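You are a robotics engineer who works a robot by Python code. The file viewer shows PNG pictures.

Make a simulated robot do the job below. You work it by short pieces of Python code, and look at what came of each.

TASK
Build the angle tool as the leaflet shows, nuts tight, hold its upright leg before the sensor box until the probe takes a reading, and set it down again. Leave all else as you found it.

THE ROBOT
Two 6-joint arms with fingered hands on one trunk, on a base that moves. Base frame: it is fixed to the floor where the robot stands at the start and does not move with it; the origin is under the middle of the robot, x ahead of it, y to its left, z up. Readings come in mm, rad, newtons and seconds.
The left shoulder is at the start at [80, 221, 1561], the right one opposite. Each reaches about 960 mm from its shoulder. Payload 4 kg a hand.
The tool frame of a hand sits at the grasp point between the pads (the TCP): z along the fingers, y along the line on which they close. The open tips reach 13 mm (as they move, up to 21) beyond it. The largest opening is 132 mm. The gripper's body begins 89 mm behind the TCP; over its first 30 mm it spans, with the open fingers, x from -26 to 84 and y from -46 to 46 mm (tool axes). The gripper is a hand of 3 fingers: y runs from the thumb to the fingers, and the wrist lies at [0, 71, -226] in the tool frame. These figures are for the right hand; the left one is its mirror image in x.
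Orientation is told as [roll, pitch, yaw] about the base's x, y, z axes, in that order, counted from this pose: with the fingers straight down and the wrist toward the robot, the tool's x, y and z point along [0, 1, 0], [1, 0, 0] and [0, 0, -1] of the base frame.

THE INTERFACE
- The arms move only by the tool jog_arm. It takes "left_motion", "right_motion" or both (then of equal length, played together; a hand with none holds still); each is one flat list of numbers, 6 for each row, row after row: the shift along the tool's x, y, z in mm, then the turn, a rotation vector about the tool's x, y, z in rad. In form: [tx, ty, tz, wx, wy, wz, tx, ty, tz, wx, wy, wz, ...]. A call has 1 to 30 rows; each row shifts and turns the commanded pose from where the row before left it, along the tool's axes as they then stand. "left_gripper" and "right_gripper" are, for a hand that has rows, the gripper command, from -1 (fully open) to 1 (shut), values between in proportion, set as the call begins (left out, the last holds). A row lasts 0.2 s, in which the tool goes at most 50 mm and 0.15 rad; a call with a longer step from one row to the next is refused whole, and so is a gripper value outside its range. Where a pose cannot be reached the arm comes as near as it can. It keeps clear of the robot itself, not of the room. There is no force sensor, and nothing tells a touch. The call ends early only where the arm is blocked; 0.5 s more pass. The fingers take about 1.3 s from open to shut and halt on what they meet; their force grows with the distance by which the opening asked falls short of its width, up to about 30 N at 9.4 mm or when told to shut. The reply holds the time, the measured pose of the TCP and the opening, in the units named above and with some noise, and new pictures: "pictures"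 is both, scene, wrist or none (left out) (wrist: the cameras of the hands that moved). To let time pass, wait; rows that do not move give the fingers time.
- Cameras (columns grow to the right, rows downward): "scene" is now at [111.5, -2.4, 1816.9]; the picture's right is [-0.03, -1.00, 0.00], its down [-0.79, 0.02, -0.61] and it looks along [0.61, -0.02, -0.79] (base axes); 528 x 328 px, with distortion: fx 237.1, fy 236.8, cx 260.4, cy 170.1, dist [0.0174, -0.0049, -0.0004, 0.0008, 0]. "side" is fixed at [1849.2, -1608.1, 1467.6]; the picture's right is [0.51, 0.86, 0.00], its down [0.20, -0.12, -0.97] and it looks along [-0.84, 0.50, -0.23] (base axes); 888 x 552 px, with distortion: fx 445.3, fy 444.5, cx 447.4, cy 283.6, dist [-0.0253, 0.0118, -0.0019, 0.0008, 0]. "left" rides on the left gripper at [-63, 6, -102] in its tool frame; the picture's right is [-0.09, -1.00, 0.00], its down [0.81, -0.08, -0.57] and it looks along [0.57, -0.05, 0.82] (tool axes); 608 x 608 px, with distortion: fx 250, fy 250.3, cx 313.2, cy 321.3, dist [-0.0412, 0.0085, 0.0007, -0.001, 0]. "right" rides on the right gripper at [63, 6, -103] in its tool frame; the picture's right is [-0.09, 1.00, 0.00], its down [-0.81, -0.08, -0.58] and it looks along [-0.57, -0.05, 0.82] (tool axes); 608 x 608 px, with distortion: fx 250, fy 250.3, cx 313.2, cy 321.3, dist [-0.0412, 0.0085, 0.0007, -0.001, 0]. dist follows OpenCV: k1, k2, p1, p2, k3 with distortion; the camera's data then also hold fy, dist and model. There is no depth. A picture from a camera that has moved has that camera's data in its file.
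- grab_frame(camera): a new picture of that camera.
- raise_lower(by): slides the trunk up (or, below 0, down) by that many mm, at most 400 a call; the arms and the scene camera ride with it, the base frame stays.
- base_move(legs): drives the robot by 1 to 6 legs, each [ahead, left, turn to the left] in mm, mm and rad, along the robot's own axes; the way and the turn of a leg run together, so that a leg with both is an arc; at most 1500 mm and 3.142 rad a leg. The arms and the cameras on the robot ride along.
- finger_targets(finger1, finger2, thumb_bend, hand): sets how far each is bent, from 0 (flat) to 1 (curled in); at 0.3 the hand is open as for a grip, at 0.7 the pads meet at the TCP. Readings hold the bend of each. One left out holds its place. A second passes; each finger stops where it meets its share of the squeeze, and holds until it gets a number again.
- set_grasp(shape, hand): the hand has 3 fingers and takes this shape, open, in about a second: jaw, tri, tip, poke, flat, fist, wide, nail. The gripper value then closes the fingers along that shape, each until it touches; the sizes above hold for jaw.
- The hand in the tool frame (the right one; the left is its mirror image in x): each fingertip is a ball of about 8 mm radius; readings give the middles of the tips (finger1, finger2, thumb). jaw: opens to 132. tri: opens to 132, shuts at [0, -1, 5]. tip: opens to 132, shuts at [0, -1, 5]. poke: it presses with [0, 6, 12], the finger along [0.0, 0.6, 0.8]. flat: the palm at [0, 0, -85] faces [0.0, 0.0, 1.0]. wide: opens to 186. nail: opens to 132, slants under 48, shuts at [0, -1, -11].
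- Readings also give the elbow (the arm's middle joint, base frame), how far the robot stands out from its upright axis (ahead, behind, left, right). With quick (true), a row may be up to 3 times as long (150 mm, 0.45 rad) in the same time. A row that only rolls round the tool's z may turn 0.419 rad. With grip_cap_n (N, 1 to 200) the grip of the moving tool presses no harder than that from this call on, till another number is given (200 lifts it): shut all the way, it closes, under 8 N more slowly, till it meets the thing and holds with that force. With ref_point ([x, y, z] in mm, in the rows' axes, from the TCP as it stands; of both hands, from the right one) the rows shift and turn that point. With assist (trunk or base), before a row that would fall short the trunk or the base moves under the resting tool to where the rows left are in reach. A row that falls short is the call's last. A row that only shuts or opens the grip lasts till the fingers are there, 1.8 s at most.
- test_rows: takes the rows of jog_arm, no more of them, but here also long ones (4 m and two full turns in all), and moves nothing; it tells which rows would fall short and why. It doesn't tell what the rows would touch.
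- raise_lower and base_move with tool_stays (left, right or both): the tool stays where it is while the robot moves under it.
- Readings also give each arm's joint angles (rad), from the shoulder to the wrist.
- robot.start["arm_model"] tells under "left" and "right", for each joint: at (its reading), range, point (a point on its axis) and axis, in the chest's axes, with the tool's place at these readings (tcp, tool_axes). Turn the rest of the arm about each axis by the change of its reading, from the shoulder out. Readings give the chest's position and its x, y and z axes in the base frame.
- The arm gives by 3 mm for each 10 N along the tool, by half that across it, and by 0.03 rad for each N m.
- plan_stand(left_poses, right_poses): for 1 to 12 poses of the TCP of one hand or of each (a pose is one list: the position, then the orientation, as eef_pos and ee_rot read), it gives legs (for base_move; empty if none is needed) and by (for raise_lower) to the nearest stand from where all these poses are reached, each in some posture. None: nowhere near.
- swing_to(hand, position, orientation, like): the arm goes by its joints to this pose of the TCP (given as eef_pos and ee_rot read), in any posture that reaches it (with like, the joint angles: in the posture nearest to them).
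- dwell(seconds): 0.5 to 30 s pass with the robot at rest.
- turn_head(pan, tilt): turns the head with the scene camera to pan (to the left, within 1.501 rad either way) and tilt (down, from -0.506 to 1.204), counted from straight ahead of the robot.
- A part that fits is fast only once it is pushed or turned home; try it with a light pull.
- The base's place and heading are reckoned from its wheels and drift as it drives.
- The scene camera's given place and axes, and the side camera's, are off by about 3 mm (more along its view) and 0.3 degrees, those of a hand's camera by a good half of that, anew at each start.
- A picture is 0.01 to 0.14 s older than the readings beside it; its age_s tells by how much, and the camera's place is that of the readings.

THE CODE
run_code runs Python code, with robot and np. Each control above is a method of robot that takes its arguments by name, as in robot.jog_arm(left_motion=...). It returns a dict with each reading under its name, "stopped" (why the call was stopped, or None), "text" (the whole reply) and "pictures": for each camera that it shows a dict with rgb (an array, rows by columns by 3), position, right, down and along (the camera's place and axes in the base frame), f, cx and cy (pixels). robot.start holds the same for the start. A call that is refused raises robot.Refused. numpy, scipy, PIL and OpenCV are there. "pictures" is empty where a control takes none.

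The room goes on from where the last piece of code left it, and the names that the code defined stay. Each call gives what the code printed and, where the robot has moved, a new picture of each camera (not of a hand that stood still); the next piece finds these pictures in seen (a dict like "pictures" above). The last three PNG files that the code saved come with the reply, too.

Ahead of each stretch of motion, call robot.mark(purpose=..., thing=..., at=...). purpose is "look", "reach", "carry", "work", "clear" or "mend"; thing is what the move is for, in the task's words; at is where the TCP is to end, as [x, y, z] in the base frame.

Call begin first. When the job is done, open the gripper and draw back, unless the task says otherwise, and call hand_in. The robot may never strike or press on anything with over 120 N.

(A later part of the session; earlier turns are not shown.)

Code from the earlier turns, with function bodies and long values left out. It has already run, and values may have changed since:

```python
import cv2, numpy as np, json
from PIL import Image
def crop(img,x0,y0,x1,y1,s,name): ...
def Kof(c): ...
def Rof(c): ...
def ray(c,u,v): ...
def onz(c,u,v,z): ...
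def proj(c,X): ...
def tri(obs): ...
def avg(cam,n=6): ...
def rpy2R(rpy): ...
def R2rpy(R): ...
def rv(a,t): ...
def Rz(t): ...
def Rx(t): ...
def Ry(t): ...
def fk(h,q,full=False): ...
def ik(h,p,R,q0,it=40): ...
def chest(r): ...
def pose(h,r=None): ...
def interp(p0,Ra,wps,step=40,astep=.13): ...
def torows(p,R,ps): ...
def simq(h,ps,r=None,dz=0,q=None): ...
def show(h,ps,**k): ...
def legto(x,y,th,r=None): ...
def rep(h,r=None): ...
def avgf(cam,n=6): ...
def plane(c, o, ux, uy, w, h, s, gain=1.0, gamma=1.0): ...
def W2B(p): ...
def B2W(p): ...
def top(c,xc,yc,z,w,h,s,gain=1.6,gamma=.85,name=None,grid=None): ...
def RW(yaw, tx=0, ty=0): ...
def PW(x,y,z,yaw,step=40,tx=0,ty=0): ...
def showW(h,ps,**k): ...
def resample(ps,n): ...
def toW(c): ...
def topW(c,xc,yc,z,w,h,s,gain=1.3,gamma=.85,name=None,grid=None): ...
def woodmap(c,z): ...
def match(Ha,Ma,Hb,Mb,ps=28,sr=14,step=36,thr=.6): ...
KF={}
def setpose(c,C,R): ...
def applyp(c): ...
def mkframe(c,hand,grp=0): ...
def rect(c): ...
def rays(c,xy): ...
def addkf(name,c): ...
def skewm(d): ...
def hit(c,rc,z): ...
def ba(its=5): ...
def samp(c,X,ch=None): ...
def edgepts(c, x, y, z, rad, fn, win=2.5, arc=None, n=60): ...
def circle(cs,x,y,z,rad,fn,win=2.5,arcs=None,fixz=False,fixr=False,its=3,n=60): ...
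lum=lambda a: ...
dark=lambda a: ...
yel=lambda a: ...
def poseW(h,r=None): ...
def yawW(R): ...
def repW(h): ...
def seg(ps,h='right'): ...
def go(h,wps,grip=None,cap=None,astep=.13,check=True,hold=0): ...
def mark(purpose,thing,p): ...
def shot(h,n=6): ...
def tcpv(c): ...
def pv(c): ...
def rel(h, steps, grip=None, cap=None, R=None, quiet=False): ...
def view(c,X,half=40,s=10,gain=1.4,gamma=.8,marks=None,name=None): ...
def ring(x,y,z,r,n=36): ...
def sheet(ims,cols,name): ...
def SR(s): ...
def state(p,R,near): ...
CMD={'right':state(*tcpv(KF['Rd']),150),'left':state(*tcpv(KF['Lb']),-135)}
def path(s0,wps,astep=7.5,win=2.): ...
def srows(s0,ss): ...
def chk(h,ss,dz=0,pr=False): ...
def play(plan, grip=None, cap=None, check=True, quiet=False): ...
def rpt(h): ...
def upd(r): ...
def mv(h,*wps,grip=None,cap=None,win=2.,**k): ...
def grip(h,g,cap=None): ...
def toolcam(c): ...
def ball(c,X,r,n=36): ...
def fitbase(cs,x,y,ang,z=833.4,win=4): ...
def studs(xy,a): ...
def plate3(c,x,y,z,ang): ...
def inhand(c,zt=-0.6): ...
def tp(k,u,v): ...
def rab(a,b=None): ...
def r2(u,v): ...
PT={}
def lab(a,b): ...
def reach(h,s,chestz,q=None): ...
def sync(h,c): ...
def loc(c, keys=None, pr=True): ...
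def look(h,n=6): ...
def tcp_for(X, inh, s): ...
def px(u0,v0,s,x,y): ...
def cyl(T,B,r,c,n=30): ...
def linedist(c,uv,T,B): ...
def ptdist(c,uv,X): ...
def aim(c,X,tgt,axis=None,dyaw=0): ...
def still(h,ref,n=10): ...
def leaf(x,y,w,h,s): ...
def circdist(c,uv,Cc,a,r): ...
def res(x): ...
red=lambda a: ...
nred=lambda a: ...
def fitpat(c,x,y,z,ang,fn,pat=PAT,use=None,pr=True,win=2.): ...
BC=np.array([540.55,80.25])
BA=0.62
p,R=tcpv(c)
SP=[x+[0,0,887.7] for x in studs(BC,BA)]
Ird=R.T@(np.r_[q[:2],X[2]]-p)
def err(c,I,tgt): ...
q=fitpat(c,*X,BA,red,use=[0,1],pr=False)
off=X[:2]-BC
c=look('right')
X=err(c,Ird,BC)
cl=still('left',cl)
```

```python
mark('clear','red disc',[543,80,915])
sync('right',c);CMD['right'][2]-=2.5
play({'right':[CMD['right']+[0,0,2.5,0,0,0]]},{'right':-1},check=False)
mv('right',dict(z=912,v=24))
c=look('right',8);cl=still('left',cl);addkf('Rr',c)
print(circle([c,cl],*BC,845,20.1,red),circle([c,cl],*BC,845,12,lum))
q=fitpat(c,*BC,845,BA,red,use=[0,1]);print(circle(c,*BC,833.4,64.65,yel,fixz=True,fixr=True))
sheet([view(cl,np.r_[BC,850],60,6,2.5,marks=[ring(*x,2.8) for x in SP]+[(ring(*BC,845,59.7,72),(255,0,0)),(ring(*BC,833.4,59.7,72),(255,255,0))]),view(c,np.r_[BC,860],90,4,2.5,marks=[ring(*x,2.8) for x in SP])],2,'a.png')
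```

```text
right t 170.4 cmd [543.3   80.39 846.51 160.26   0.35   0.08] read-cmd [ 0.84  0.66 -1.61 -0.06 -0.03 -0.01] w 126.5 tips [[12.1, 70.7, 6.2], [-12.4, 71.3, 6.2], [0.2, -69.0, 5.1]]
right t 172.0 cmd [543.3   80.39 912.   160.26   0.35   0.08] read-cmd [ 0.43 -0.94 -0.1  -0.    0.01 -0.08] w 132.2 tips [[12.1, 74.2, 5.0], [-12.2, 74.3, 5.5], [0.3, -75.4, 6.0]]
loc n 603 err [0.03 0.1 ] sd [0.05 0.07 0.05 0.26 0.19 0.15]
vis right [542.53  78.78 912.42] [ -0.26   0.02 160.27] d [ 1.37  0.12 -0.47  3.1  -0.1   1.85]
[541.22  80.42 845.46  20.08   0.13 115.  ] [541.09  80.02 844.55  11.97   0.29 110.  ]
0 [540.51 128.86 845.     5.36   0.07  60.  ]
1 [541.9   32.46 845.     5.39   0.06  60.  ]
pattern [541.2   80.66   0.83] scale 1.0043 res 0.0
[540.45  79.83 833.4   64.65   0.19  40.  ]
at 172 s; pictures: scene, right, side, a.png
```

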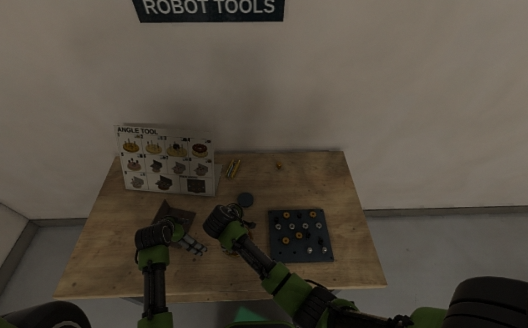

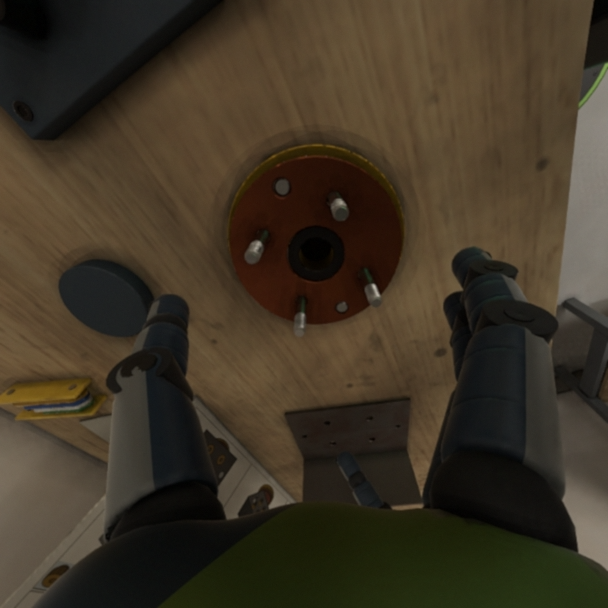

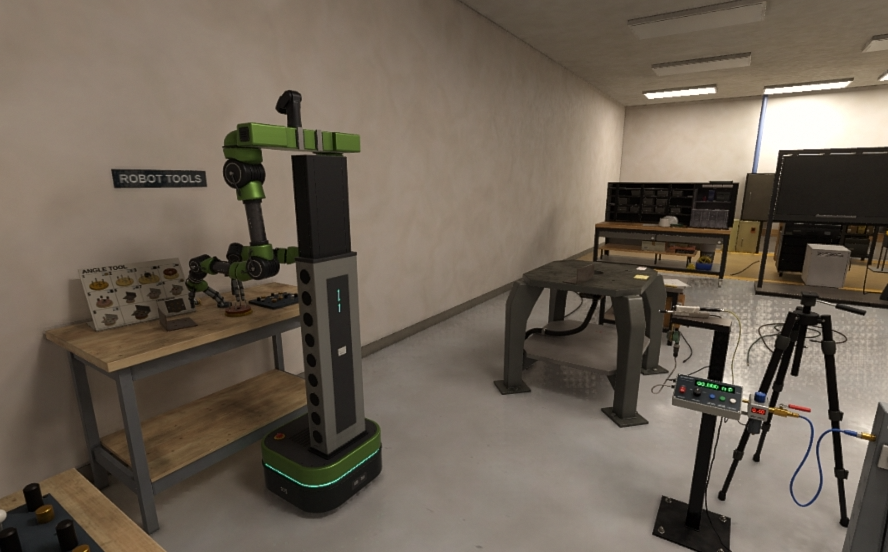

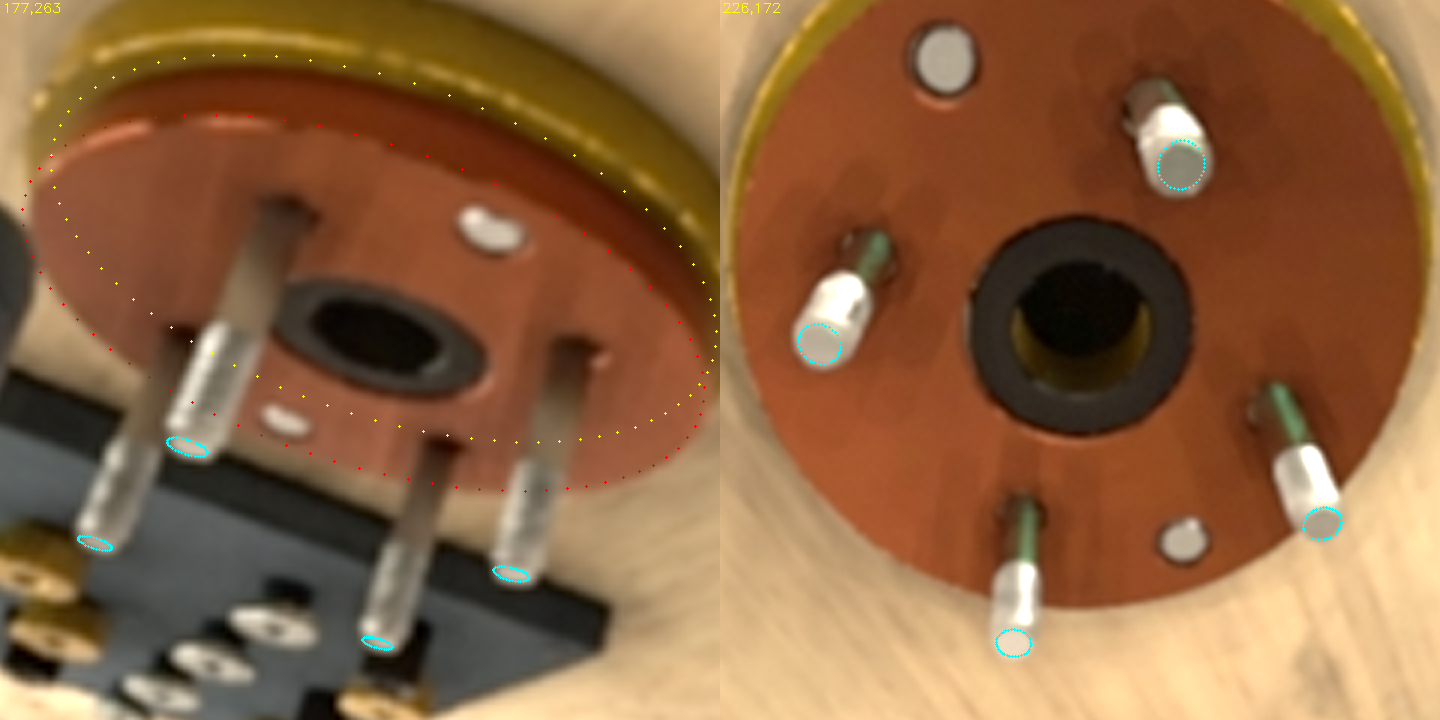

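```python
blue=lambda a:a[...,0]-a[...,2]
X0=onz(c,105,297,835.4);print('rest',circle([c,cl],*X0,36,blue,win=4,arcs=[(-80,90),(180,360)]))
bra=lambda a:-(a[...,0]-a[...,2])
MP={}
def best(cs,X,r,fn,**k):
    o=circle(cs,*X,r,fn,**k);return o
A3=[KF['R2'],KF['Ra'],KF['Rb']]
for nm,cs in dict(nutA=A3,nutB=[KF['R2'],KF['Ra'],KF['Rm']],nutC=[KF['R2'],KF['Rb']],nutD=[KF['R2'],KF['Rb'],KF['Rm']]).items(): MP[nm]=best(cs,PT[nm],12.6,bra,win=1.5);print(nm,MP[nm])
PT['wD']=np.array([583.7,-91.3,847.2])
for nm,cs in dict(wA=A3,wB=A3,wC=[KF['R2'],KF['Ra'],KF['Rm']],wD=[KF['Rm'],KF['Rn'],KF['Le']]).items(): MP[nm]=best(cs,PT[nm],11.6,dark,win=1.5);print(nm,MP[nm])
X,er=tri([(KF['Rl'],58,28),(KF['Rm'],333,416.5),*rab((172,469))]);PT['spD']=X;print(X,er)
for nm,cs in dict(spA=A3,spB=A3,spC=[KF['R2'],KF['Ra']],spD=[KF['Rl'],KF['Ra']]).items(): MP[nm]=best(cs,PT[nm],4.5,lum,win=1.5);print(nm,MP[nm],best(cs,MP[nm][:3],8.3,lum,win=1.5,fixz=True))
sheet([view(KF['Rl'],PT['spD'],45,8,3.,.7,marks=[ring(*MP['spD'][:3],8.3),ring(*MP['spD'][:2],836,8.3)]),view(KF['Rn'],PT['wD'],30,12,2.5,.7,marks=[ring(*MP['wD'][:4])])],2,'a.png')
sheet([view(KF['Le'],np.array([580,-150,845.]),45,12,3.,.7)],1,'b.png')
```

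```text
rest [724.48  45.34 835.06  36.49   0.26 120.  ]
nutA [ 634.39 -242.05  850.7    12.85    0.09  180.  ]
nutB [ 633.61 -129.28  850.64   12.81    0.13  180.  ]
nutC [ 545.86 -170.54  851.19   12.71    0.14  120.  ]
nutD [ 523.18 -115.95  851.05   12.75    0.12  174.  ]
wA [ 584.13 -258.57  848.83   11.52    0.15  180.  ]
wB [ 583.82 -202.62  848.61   11.52    0.19  180.  ]
wC [ 584.03 -146.9   848.54   11.6     0.2   180.  ]
wD [585.35 -90.78 847.55  11.77   0.18 171.  ]
[617.25 -86.38 853.78] [1.8, 1.1, 1.0]
spA [ 516.07 -253.25  856.01    4.55    0.15  180.  ] [ 516.83 -253.24  856.01    9.02    0.22  107.  ]
spB [ 543.43 -207.85  855.96    4.4     0.2   180.  ] [ 543.9  -207.83  855.96    8.91    0.16  129.  ]
spC [ 631.63 -185.96  857.29    4.04    0.32  114.  ] [ 631.93 -185.54  857.29    8.41    0.23   92.  ]
spD [616.57 -85.8  855.33   4.38   0.17 119.  ] [617.02 -85.47 855.33   8.65   0.22  82.  ]
at 172 s; pictures: a.png, b.png
```

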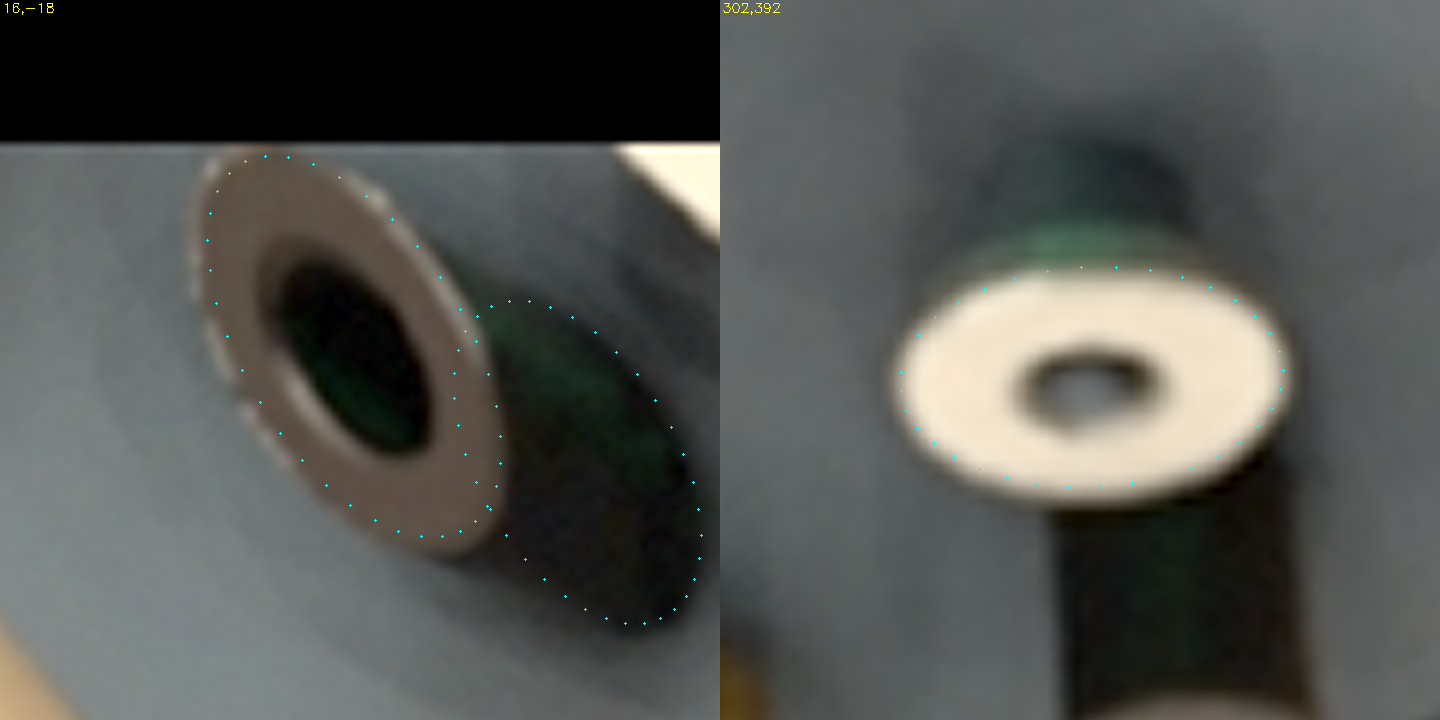

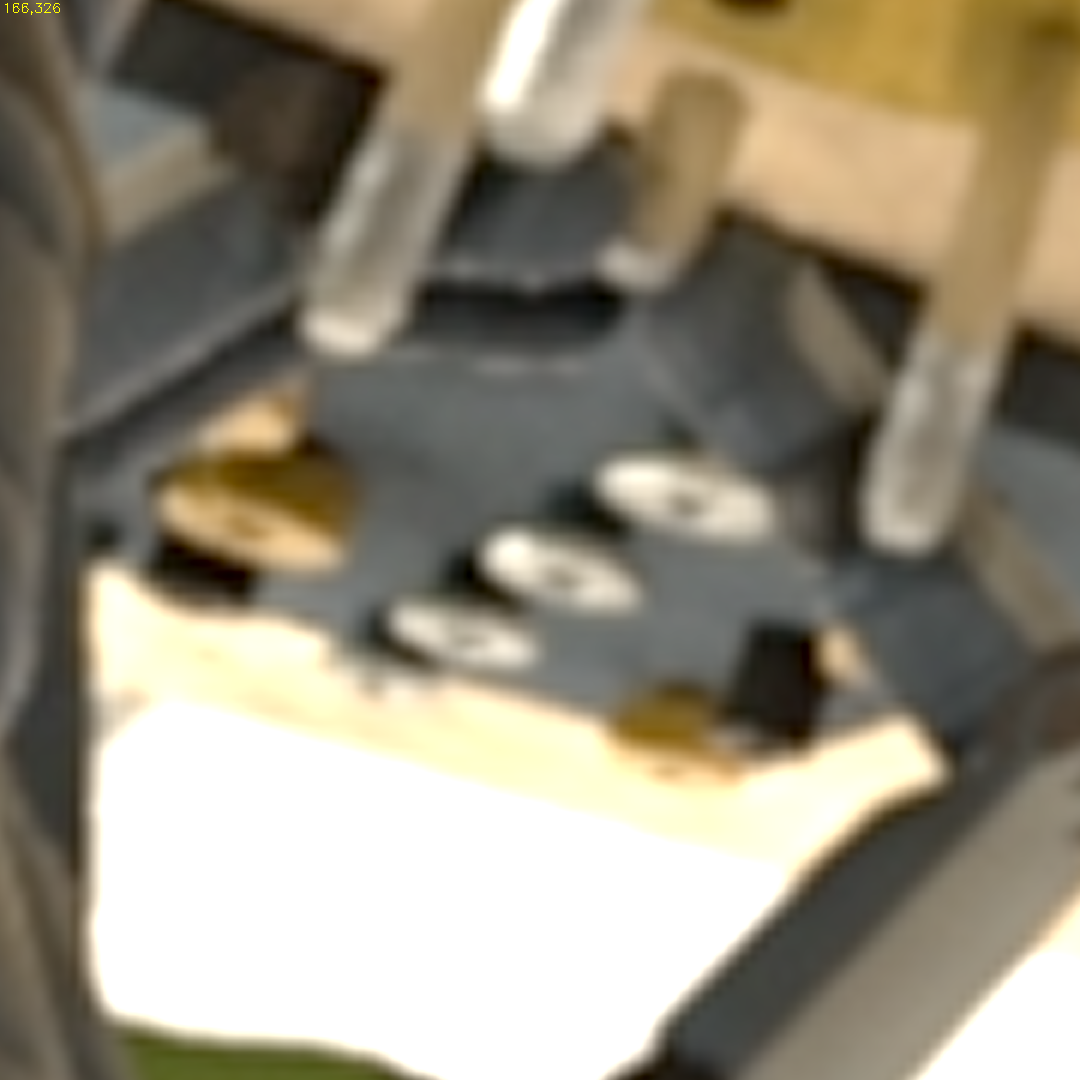

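```python
import inspect
c=look('right');cl=look('left');sc=toW(avgf('scene',8))
Image.fromarray(c['rgb']).resize((1216,1216),Image.LANCZOS).save('r.png')
Image.fromarray(cl['rgb']).resize((1216,1216),Image.LANCZOS).save('l.png')
Image.fromarray(sc['rgb']).resize((1584,984),Image.LANCZOS).save('s.png')
```

```text
loc n 725 err [0.02 0.06] sd [0.04 0.06 0.04 0.21 0.15 0.12]
vis right [542.53  78.78 912.42] [ -0.26   0.02 160.27] d [ 1.36  0.13 -0.47  3.06 -0.11  1.82]
loc n 623 err [0.03 0.08] sd [0.06 0.06 0.08 0.41 0.26 0.22]
vis left [535.15 234.95 904.26] [  24.39   -6.   -147.48] d [-0.53 -0.23  0.39 -1.04  0.15 -0.83]
at 172 s; pictures: r.png, l.png, s.png
```

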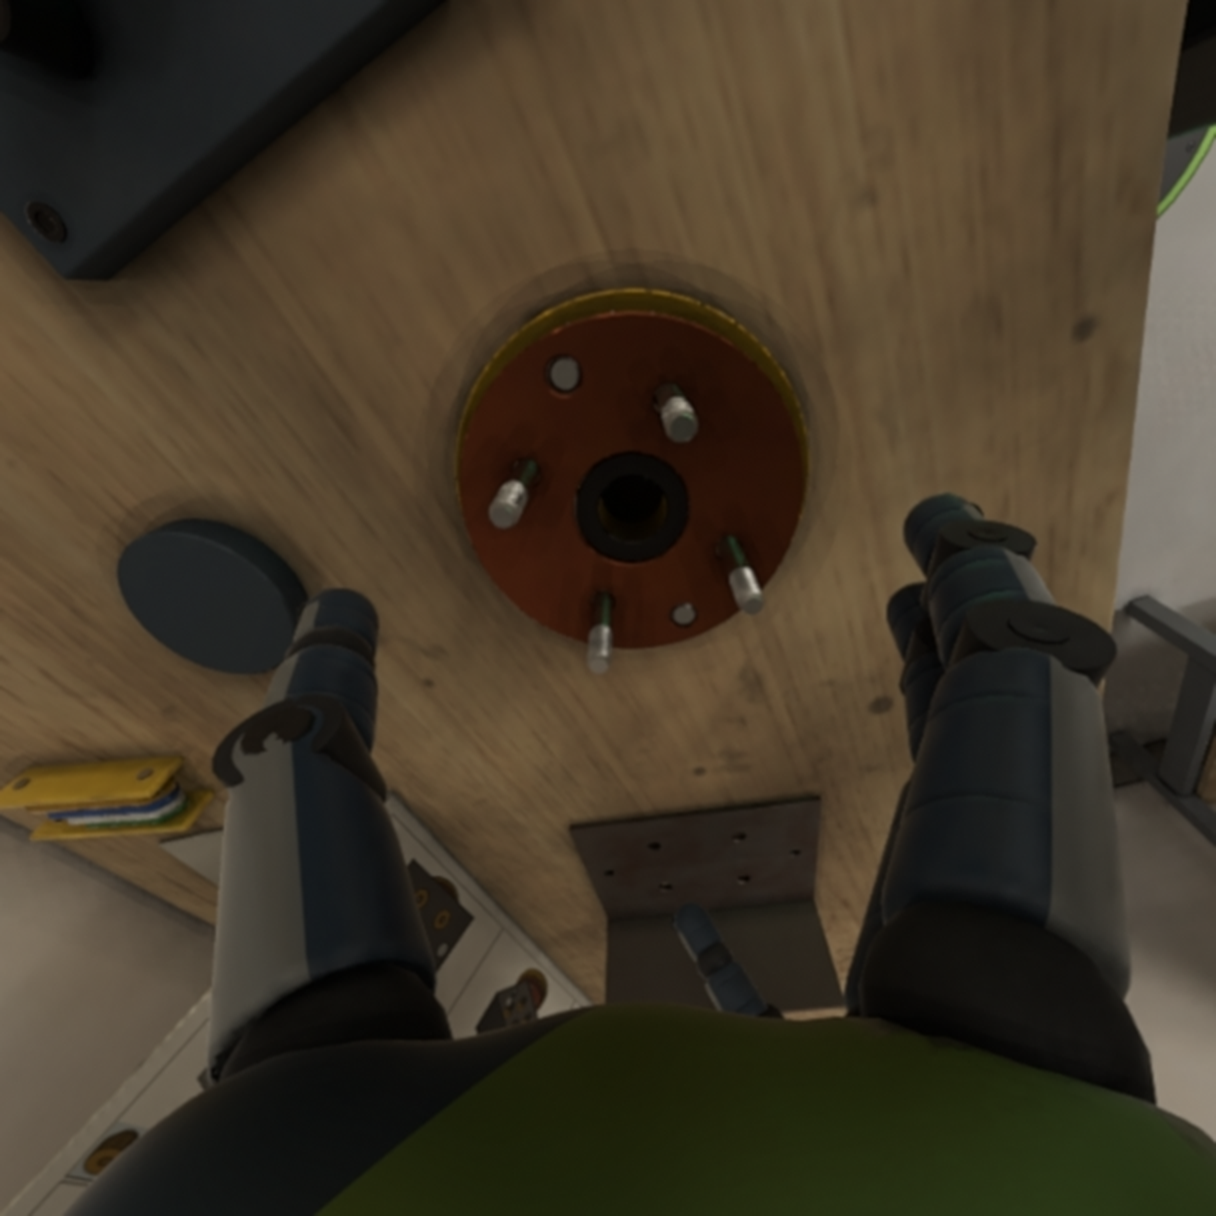

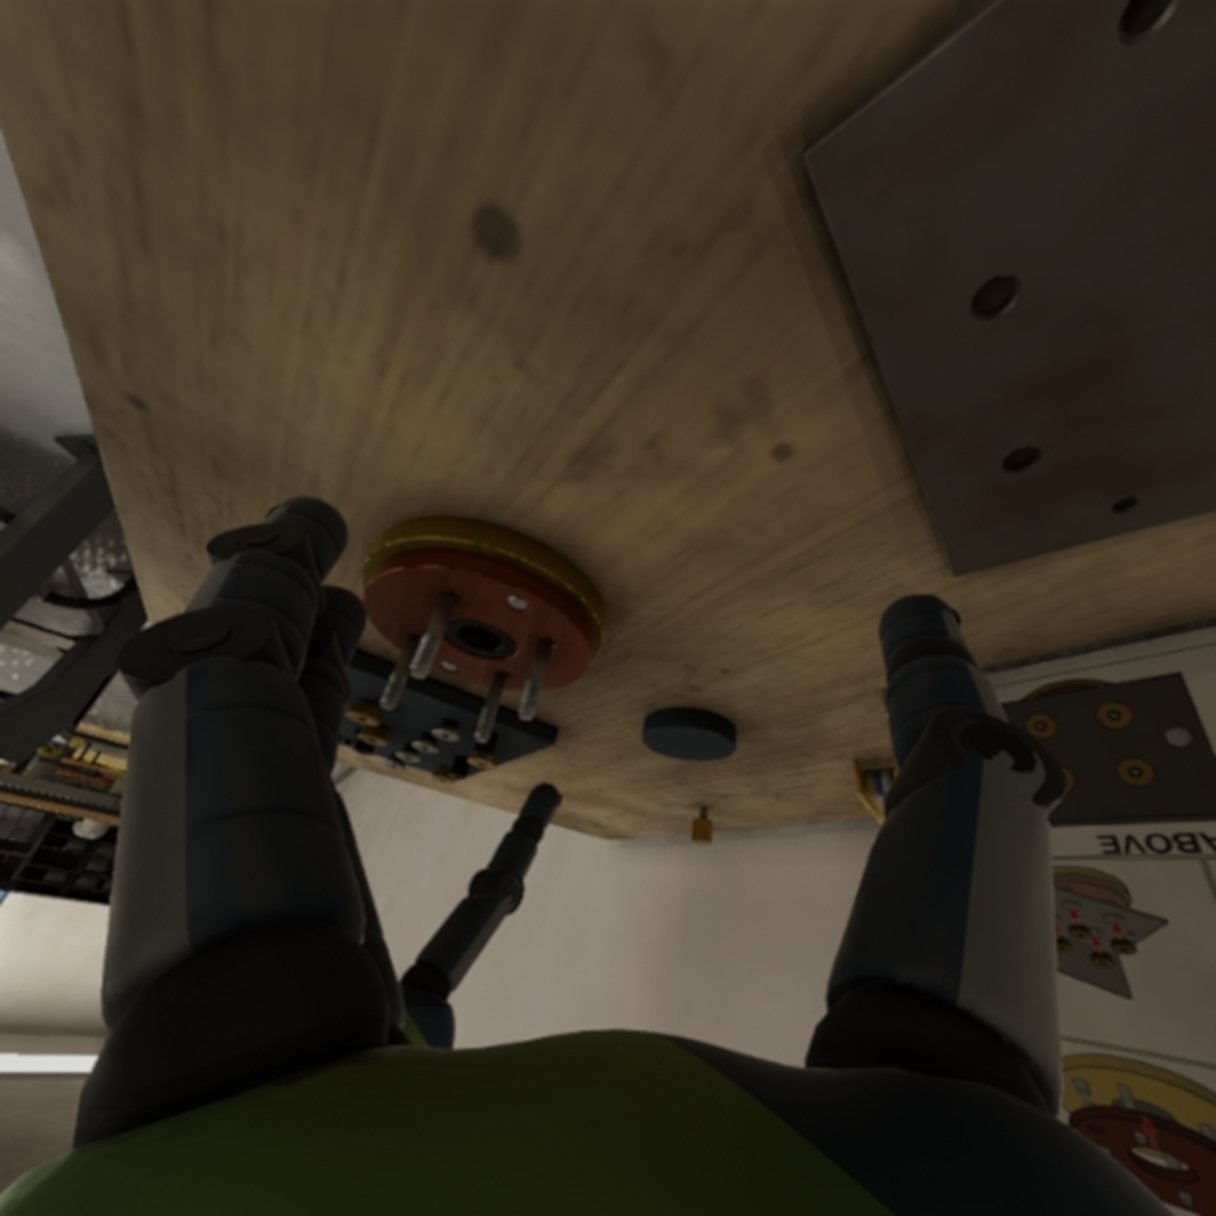

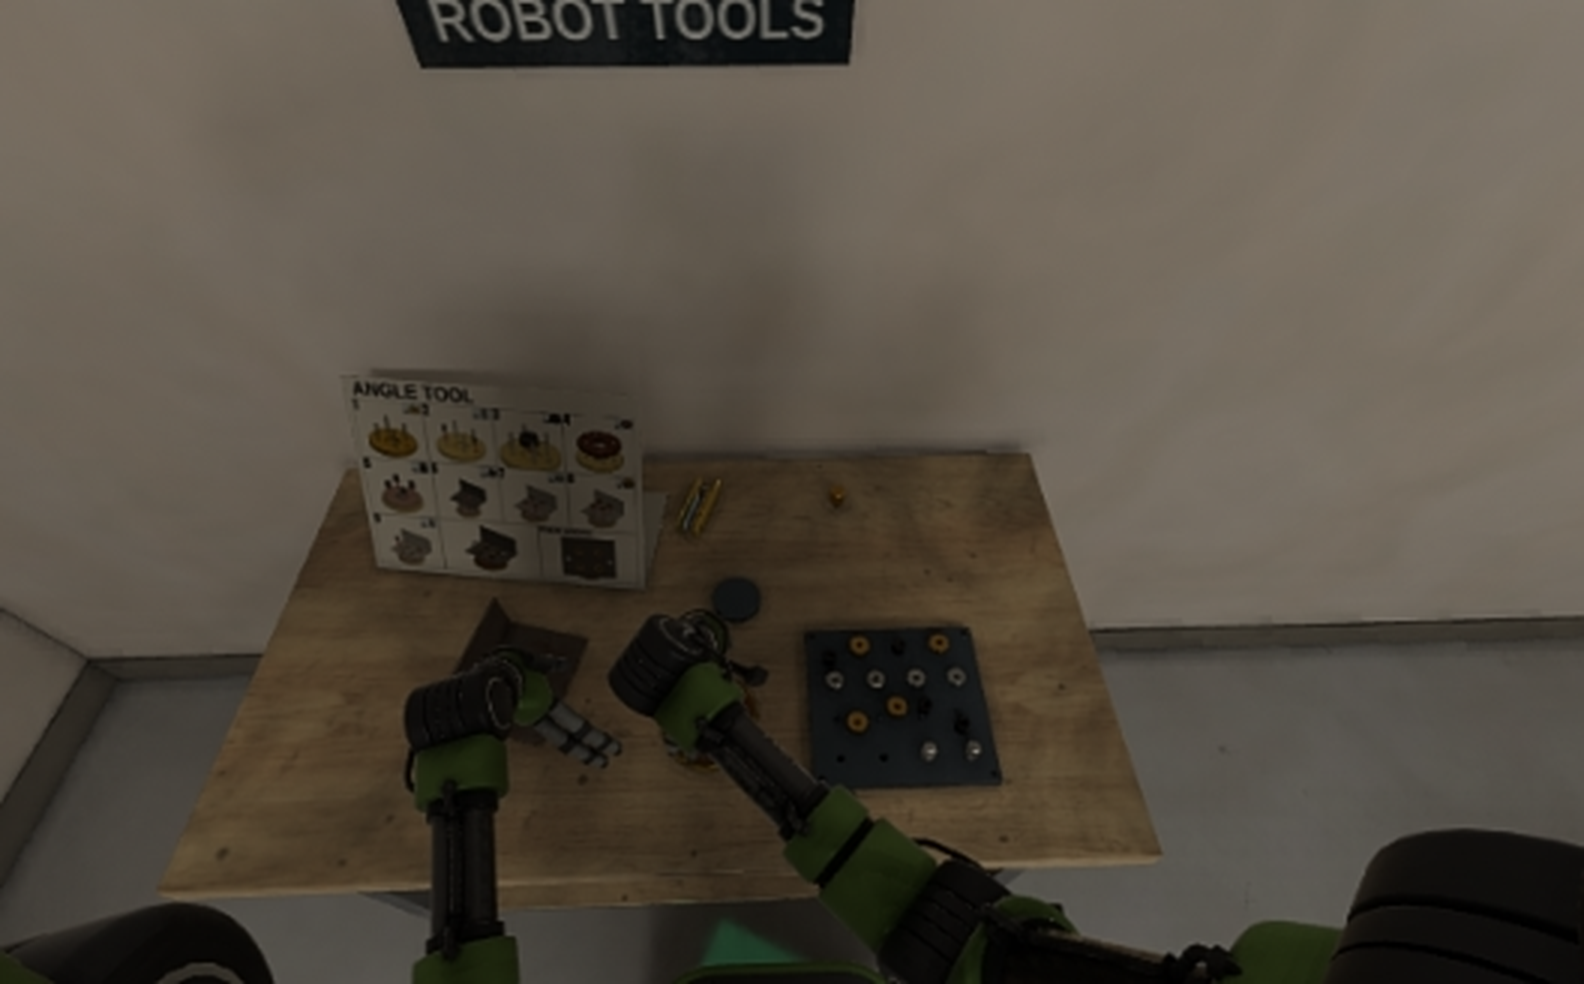

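```python
for k,o in KF.items():
    print(k,o['hand'],o['position'].round(0), np.round(proj(o,[560,-170,840])))
```

```text
R2 right [ 640. -186. 1090.] [215. 138.]
Ra right [ 616. -350. 1105.] [445. 270.]
Rb right [ 689. -351. 1105.] [512. 234.]
La left [ 419.  372. 1113.] [150. 430.]
Lb left [ 493.  372. 1114.] [114. 412.]
Rc right [ 780. -405. 1012.] [734. 259.]
Rd right [ 778. -408.  937.] [1070.  321.]
Re right [ 776. -408.  962.] [884. 296.]
Rf right [ 804. -419.  935.] [1325.  310.]
Rg right [ 804. -419.  936.] [1324.  308.]
Rh right [ 803. -419.  940.] [1230.  306.]
Ri right [ 750. -267.  955.] [1101.   18.]
Rj right [517.  24. 943.] [55589602. 86795211.]
Rk right [516.  24. 936.] [2701301. 4115388.]
Rl right [ 516.   23. 1054.] [-251. -845.]
Lc left [ 493.  373. 1113.] [114. 413.]
Rm right [421. -86. 984.] [226. 367.]
Rn right [417. -89. 954.] [221. 399.]
Ld left [439. 330. 973.] [218. 374.]
Ro right [472. 112. 975.] [-242.  237.]
Le left [481. 319. 971.] [198. 367.]
Rp right [414. -62. 983.] [-928. -966.]
Rq right [727. -19. 989.] [ 30021. -37771.]
Rr right [ 516.   22. 1015.] [-2525. -4993.]
at 172 s; pictures: none, as the robot has not moved
```

```python
ims=[topW(KF[k],558,-175,848,250,240,3.3,gain=2.0,gamma=.75,grid=20) for k in ['R2','Ra','Rm','Rn']]
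sheet(ims,2,'b.png')
im=view(KF['Rn'],[550,-170,845],half=110,s=6,gain=2.2,gamma=.7,name='b2.png')
```

```text
at 172 s; pictures: b.png, b2.png
```

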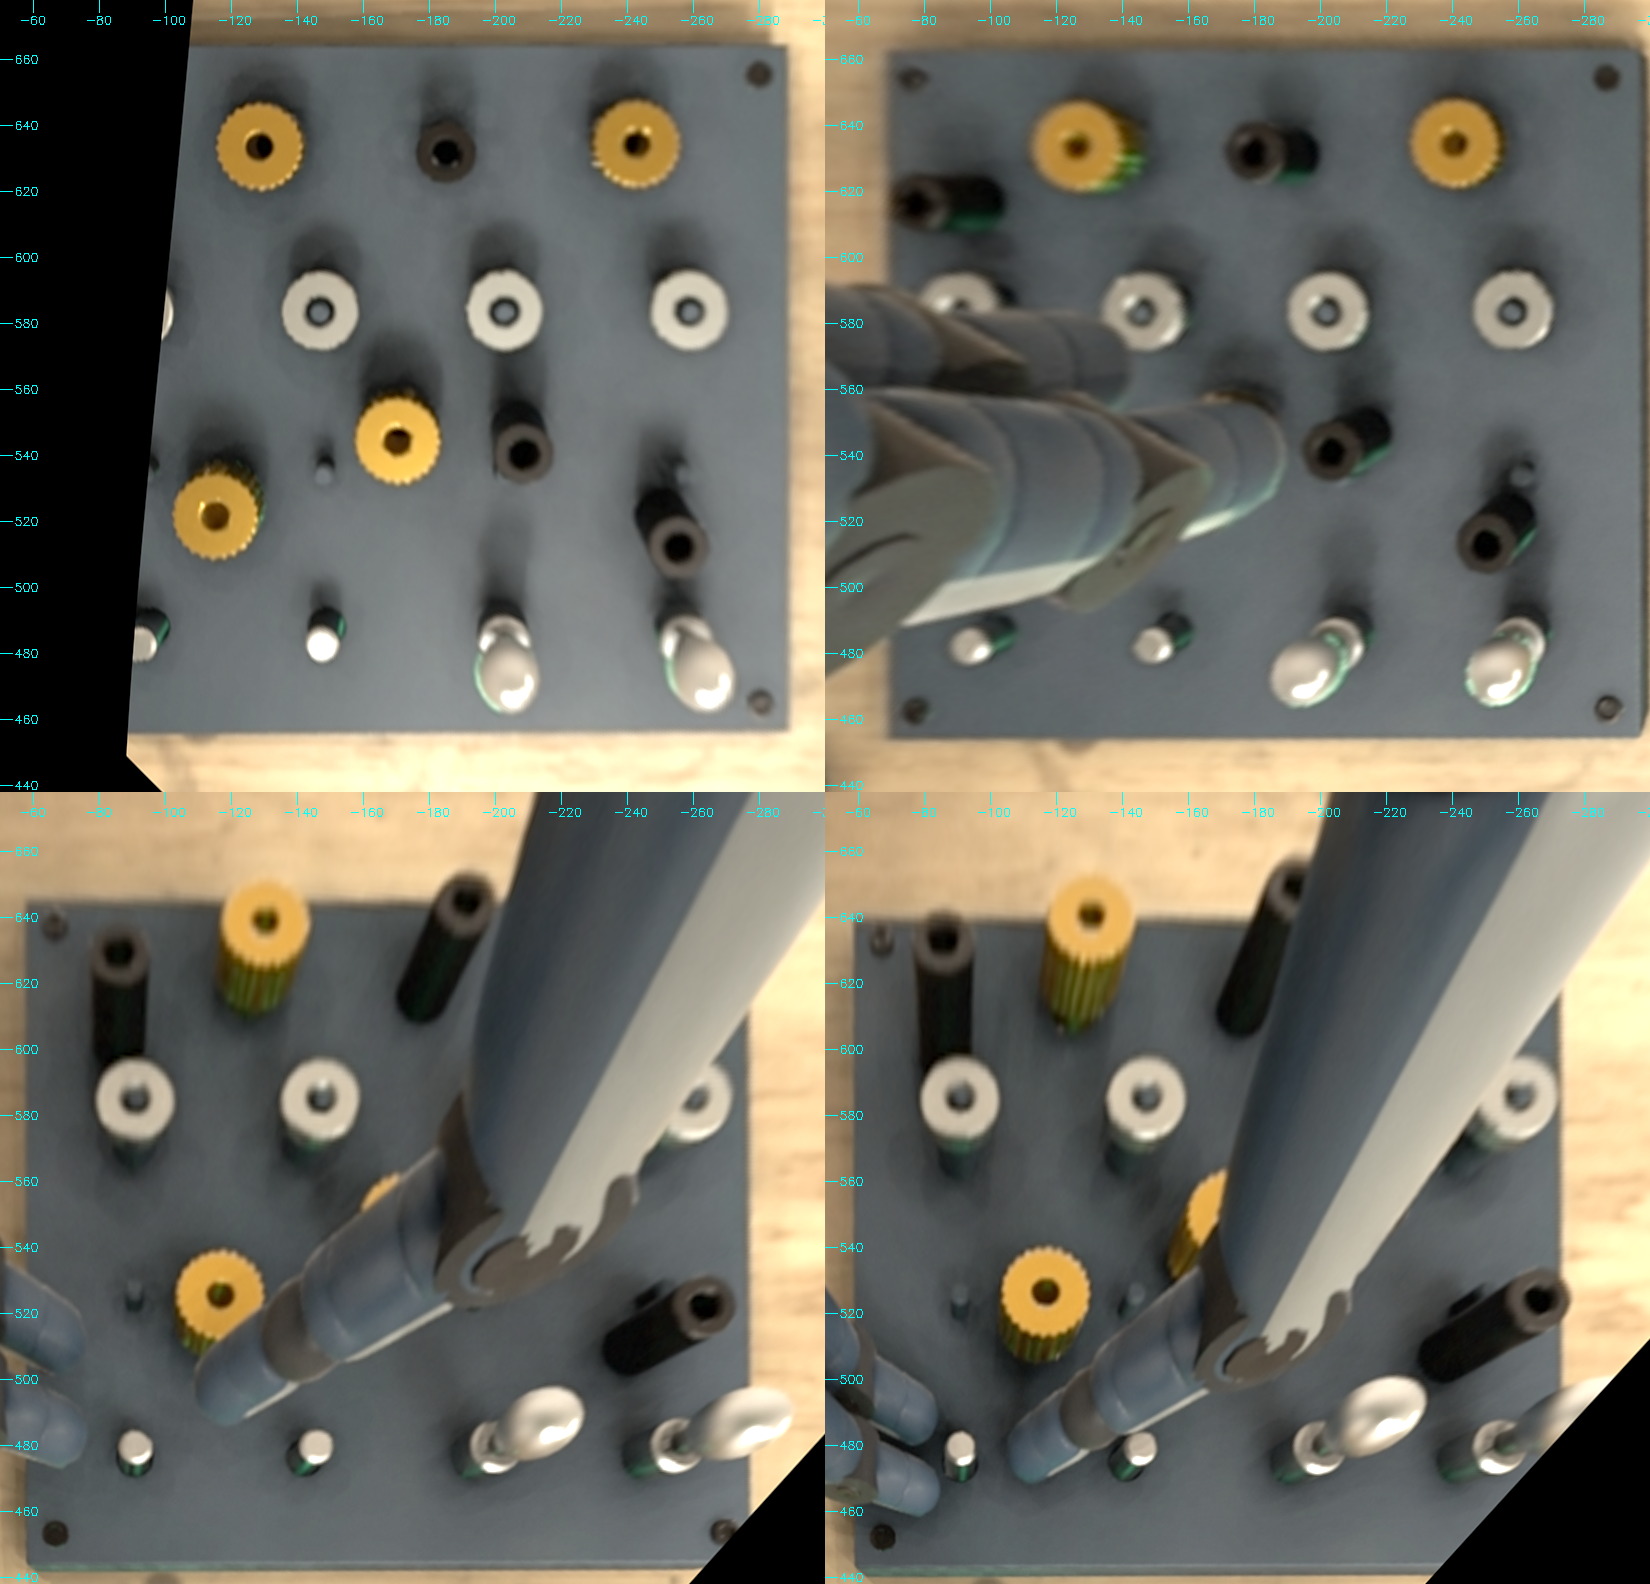

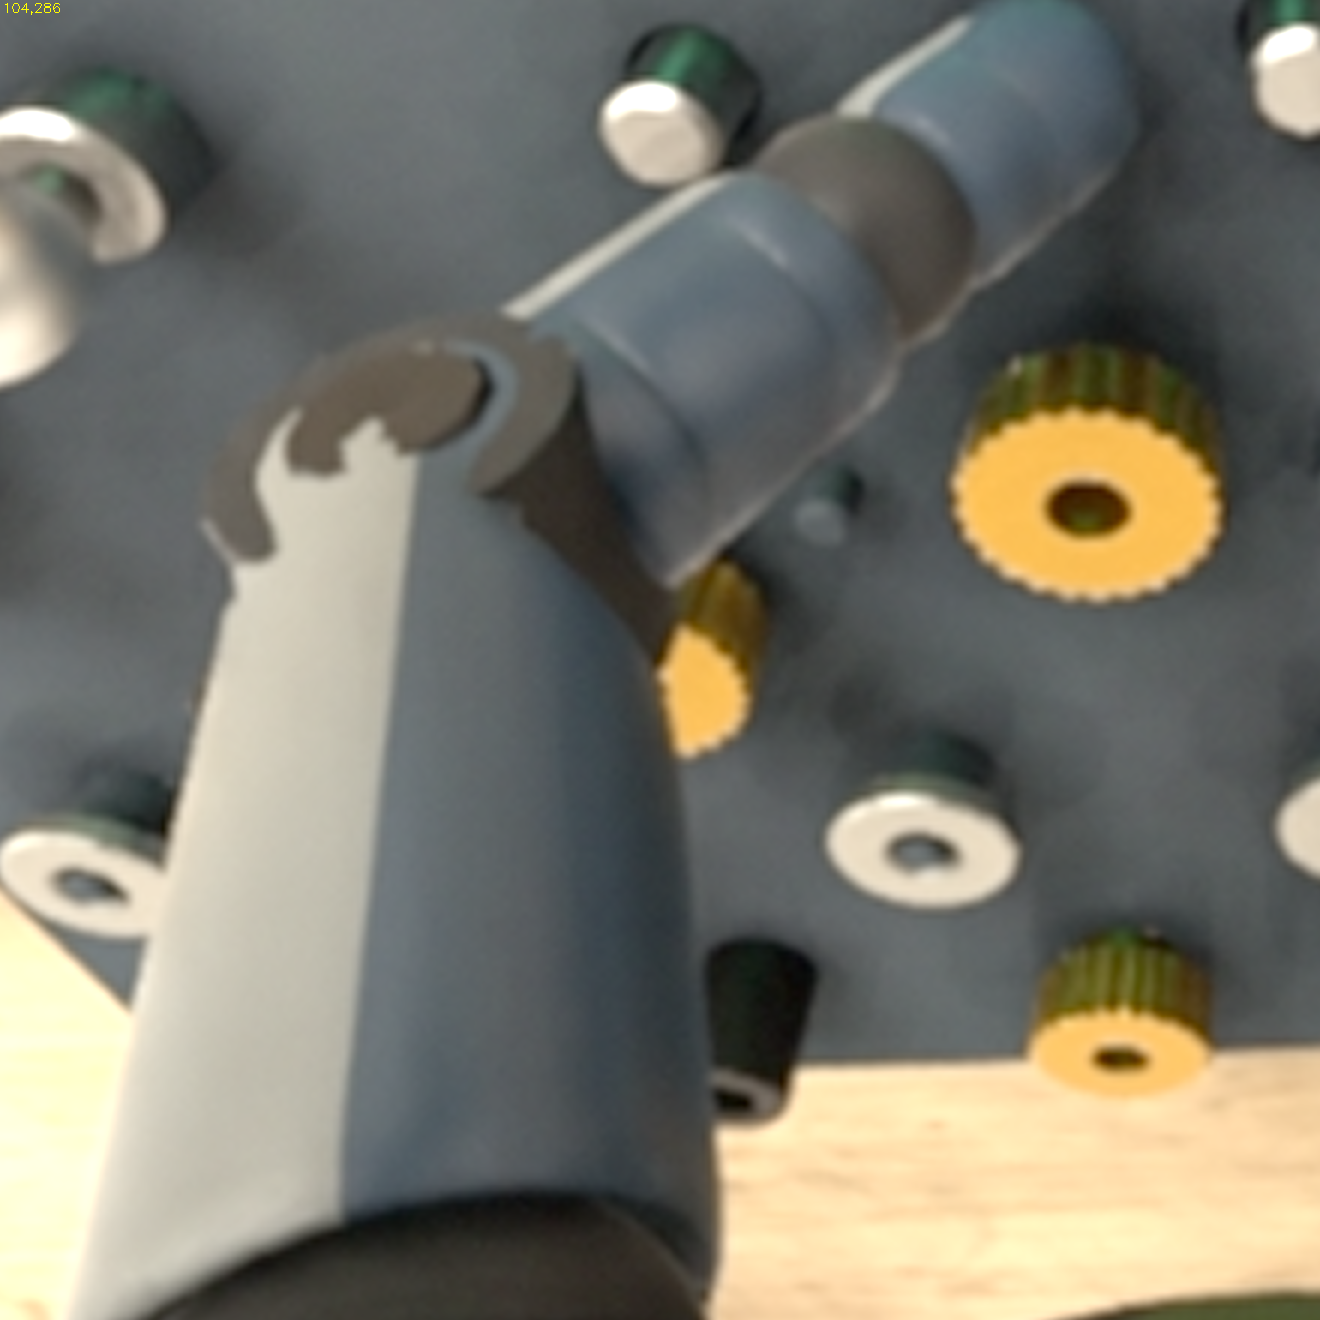

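```python
OB={'spA':(516.2,-253.2,8.8,856),'spB':(543.4,-207.8,8.8,856),'spC':(631.6,-185.7,8.8,856),'spD':(616.8,-85.8,8.8,856),
 'wA':(584,-258.6,11.8,848.5),'wB':(583.8,-202.6,11.8,848.5),'wC':(584,-146.9,11.8,848.5),'wD':(584,-91,11.8,848.5),
 'nutA':(634.4,-242,12.8,851),'nutB':(633.6,-129.3,12.8,851),'nutC':(545.9,-170.5,12.8,851),'nutD':(523.2,-116,12.8,851),
 'bA':(481.5,-259,8.5,867),'bB':(480.8,-203,8.5,867),'p1':(534,-92,3,842),'p2':(534,-148,3,842),'p3':(534,-204,3,842),'p4':(534,-260,3,842)}
def fingers(p,yaw,w):
    # spheres (x,y,z,r) for a vis TCP p
    R=SR([0,0,0,yaw,0,0]);o=[]
    for x,sg,r in((12,1,8),(-12,1,8),(0,-1,9)):
        y0=w/2+r;yk=max(43+w*.2,y0)
        for t in np.linspace(0,1,10):
            y=y0+(yk-y0)*t;z=6.7-45*t;o.append(np.r_[p+R@[x-.3,sg*y+1.5,z],r+3*t])
    return np.array(o)
def clr(p,yaw,w,obs):
    F=fingers(np.array(p,float),yaw,w);best=(99,None)
    for k,(x,y,r,top) in obs.items():
        dr=np.maximum(np.hypot(F[:,0]-x,F[:,1]-y)-r,0);dz=np.maximum(F[:,2]-top,0);d=(np.hypot(dr,dz)-F[:,3]).min()
        if d<best[0]:best=(round(d,1),k)
    return best
ISP=np.array([-.3,4.3,0])
for k in ['spD','spC','spB','spA']:
    print(k,[(yaw,)+clr(tcp_for([*OB[k][:2],855],ISP,[0,0,0,yaw,0,0]),yaw,26,{a:b for a,b in OB.items() if a!=k}) for yaw in range(90,200,10)])
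SO={i:(*SP[i][:2],4,887.7) for i in range(4)}
for i in range(4):
    print(i,[(yaw,)+clr(tcp_for([*SP[i][:2],866],ISP,[0,0,0,yaw,0,0]),yaw,26,{a:b for a,b in SO.items() if a!=i}) for yaw in range(90,200,10)])
```

```text
spD [(90, np.float64(1.2), 'nutB'), (100, np.float64(-1.6), 'nutB'), (110, np.float64(-2.8), 'nutB'), (120, np.float64(-2.0), 'nutB'), (130, np.float64(-3.3), 'wD'), (140, np.float64(-6.3), 'wD'), (150, np.float64(-8.0), 'wD'), (160, np.float64(-8.0), 'wD'), (170, np.float64(-6.5), 'wD'), (180, np.float64(-3.7), 'wD'), (190, np.float64(-1.6), 'wD')]
spC [(90, np.float64(5.3), 'nutA'), (100, np.float64(5.6), 'nutA'), (110, np.float64(7.7), 'nutA'), (120, np.float64(9.7), 'nutB'), (130, np.float64(11.2), 'nutB'), (140, np.float64(12.4), 'wB'), (150, np.float64(9.5), 'wB'), (160, np.float64(7.6), 'wB'), (170, np.float64(6.8), 'wB'), (180, np.float64(7.0), 'wB'), (190, np.float64(8.6), 'wB')]
spB [(90, np.float64(-2.0), 'nutC'), (100, np.float64(-4.9), 'nutC'), (110, np.float64(-6.0), 'nutC'), (120, np.float64(-6.0), 'nutC'), (130, np.float64(-5.1), 'nutC'), (140, np.float64(-2.5), 'nutC'), (150, np.float64(0.8), 'nutC'), (160, np.float64(0.6), 'wB'), (170, np.float64(-2.6), 'wB'), (180, np.float64(-4.4), 'wB'), (190, np.float64(-4.8), 'wB')]
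spA [(90, np.float64(7.6), 'spB'), (100, np.float64(9.1), 'bB'), (110, np.float64(8.2), 'p4'), (120, np.float64(5.1), 'p4'), (130, np.float64(1.8), 'bA'), (140, np.float64(-2.4), 'bA'), (150, np.float64(-7.1), 'bA'), (160, np.float64(-9.0), 'bA'), (170, np.float64(-9.0), 'bA'), (180, np.float64(-8.0), 'bA'), (190, np.float64(-5.0), 'bA')]
0 [(90, np.float64(-1.8), 1), (100, np.float64(0.3), 1), (110, np.float64(6.1), 1), (120, np.float64(13.3), 1), (130, np.float64(14.4), 2), (140, np.float64(8.1), 2), (150, np.float64(2.9), 2), (160, np.float64(-0.5), 2), (170, np.float64(0.0), 2), (180, np.float64(4.3), 2), (190, np.float64(0.4), 2)]
1 [(90, np.float64(7.1), 0), (100, np.float64(3.5), 0), (110, np.float64(2.5), 0), (120, np.float64(5.3), 0), (130, np.float64(10.6), 0), (140, np.float64(8.1), 3), (150, np.float64(2.9), 3), (160, np.float64(-0.5), 3), (170, np.float64(0.0), 3), (180, np.float64(4.3), 3), (190, np.float64(0.4), 3)]
2 [(90, np.float64(-1.8), 3), (100, np.float64(0.3), 3), (110, np.float64(6.1), 3), (120, np.float64(13.3), 3), (130, np.float64(15.3), 1), (140, np.float64(15.9), 1), (150, np.float64(11.7), 0), (160, np.float64(4.5), 0), (170, np.float64(-1.8), 0), (180, np.float64(-5.0), 0), (190, np.float64(-2.5), 0)]
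3 [(90, np.float64(7.1), 2), (100, np.float64(3.5), 2), (110, np.float64(2.5), 2), (120, np.float64(5.3), 2), (130, np.float64(10.6), 2), (140, np.float64(16.6), 2), (150, np.float64(11.7), 1), (160, np.float64(4.5), 1), (170, np.float64(-1.8), 1), (180, np.float64(-5.0), 1), (190, np.float64(-2.5), 1)]
at 172 s; pictures: none, as the robot has not moved
```

```python
def scan(k,z,w,I,yaws,obs=None):
    obs=obs or OB
    print(k,z,w,' '.join('%d:%.1f'%(yaw,clr(tcp_for([*OB[k][:2],z],I,[0,0,0,yaw,0,0]),yaw,w,{a:b for a,b in obs.items() if a!=k})[0]) for yaw in yaws))
for k in ['spD','spB','spA']:
    for z in (855,858):
        scan(k,z,22,ISP,range(20,230,10))
for yaw in (40,60,75,90,120,160,200):
    print(yaw,[round(reach('right',[617,-86,z,yaw],1500)[1],1) for z in (856,880,930)],[round(reach('right',[540,80,z,yaw],1500)[1],1) for z in (856,880,930)])
```

```text
spD 855 22 20:-9.0 30:-6.3 40:-2.8 50:1.1 60:5.1 70:9.0 80:5.9 90:2.3 100:-0.0 110:-1.0 120:-0.4 130:-3.3 140:-5.6 150:-6.7 160:-6.3 170:-4.6 180:-2.5 190:-0.5 200:-2.9 210:-5.0 220:-6.5
spD 858 22 20:-6.2 30:-5.1 40:-2.2 50:1.5 60:5.4 70:9.2 80:6.7 90:3.4 100:1.2 110:0.3 120:0.2 130:-2.5 140:-4.3 150:-4.9 160:-4.7 170:-3.6 180:-1.3 190:1.1 200:-1.8 210:-3.9 220:-4.8
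spB 855 22 20:1.4 30:-1.6 40:-4.1 50:-5.3 60:-5.2 70:-3.9 80:-1.2 90:-0.5 100:-3.4 110:-5.0 120:-5.4 130:-4.5 140:-2.3 150:0.8 160:1.4 170:-1.6 180:-3.3 190:-3.6 200:-2.6 210:-0.2 220:2.9
spB 858 22 20:1.4 30:-1.2 40:-3.0 50:-3.6 60:-2.9 70:-1.8 80:0.2 90:0.9 100:-1.4 110:-2.5 120:-3.5 130:-3.2 140:-1.7 150:0.8 160:2.5 170:-0.2 180:-1.9 190:-2.2 200:-1.1 210:1.2 220:4.3
spA 855 22 20:-10.0 30:-6.1 40:-0.6 50:2.7 60:5.4 70:8.2 80:8.5 90:8.7 100:9.9 110:7.0 120:4.1 130:1.3 140:-2.5 150:-7.0 160:-9.0 170:-9.0 180:-8.0 190:-4.4 200:-8.0 210:-9.0 220:-9.0
spA 858 22 20:-10.0 30:-6.1 40:-0.6 50:4.7 60:7.1 70:9.6 80:10.0 90:10.1 100:11.2 110:8.1 120:4.8 130:1.5 140:-2.5 150:-7.0 160:-9.0 170:-9.0 180:-6.5 190:-2.9 200:-7.0 210:-9.0 220:-9.0
40 [np.float64(0.0), np.float64(25.5), np.float64(80.3)] [np.float64(0.0), np.float64(29.9), np.float64(91.8)]
60 [np.float64(0.0), np.float64(0.0), np.float64(44.4)] [np.float64(0.0), np.float64(20.7), np.float64(76.9)]
75 [np.float64(0.0), np.float64(0.0), np.float64(10.8)] [np.float64(0.0), np.float64(4.3), np.float64(53.0)]
90 [np.float64(0.0), np.float64(0.0), np.float64(0.0)] [np.float64(0.0), np.float64(0.0), np.float64(22.3)]
120 [np.float64(0.0), np.float64(0.0), np.float64(0.0)] [np.float64(0.0), np.float64(0.0), np.float64(0.0)]
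160 [np.float64(0.0), np.float64(0.0), np.float64(0.0)] [np.float64(0.0), np.float64(0.0), np.float64(0.0)]
200 [np.float64(52.0), np.float64(50.8), np.float64(48.6)] [np.float64(0.0), np.float64(0.0), np.float64(0.0)]
at 172 s; pictures: none, as the robot has not moved
```

```python
sync('right',c)
def gw(w): return 1-w/66.
def over(k,z,yaw,I): 
    s=np.array([0,0,0,yaw,0,0.]);s[:3]=tcp_for([*OB[k][:2],z],I,s);return s
s=over('spD',876,75,ISP)
mark('reach','black spacer',[*s[:2],856])
mv('right',dict(p=[580,-5,912,118,0,0],a=8.4),dict(p=[*s[:2],888,78,0,0],a=8.4),dict(p=s,v=20),grip=gw(24))
c=look('right')
o=circle(c,*OB['spD'][:2],855.7,4.45,lum,fixz=True,win=2);print(o)
im=view(c,[*OB['spD'][:2],855],half=90,s=7,gain=2.2,gamma=.7,marks=[ring(*o[:4]),ring(*o[:3],8.8),ring(*o[:2],836,8.8)],name='v.png')
```

```text
right t 175.0 cmd [615.4  -89.88 876.    75.     0.     0.  ] read-cmd [ 0.43 -0.09 -2.5  -0.06 -0.07  0.2 ] w 22.9 tips [[12.6, 19.2, 4.7], [-12.3, 19.3, 4.4], [0.1, -21.2, 3.9]]
loc n 344 err [0.05 0.1 ] sd [0.08 0.08 0.11 0.27 0.36 0.25]
vis right [613.66 -89.8  874.75] [ 0.2   0.08 74.91] d [-0.82 -1.94 -0.24  0.24 -0.23  0.21]
[616.89 -86.16 855.7    4.67   0.17  60.  ]
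at 175 s; pictures: scene, right, side, v.png
```

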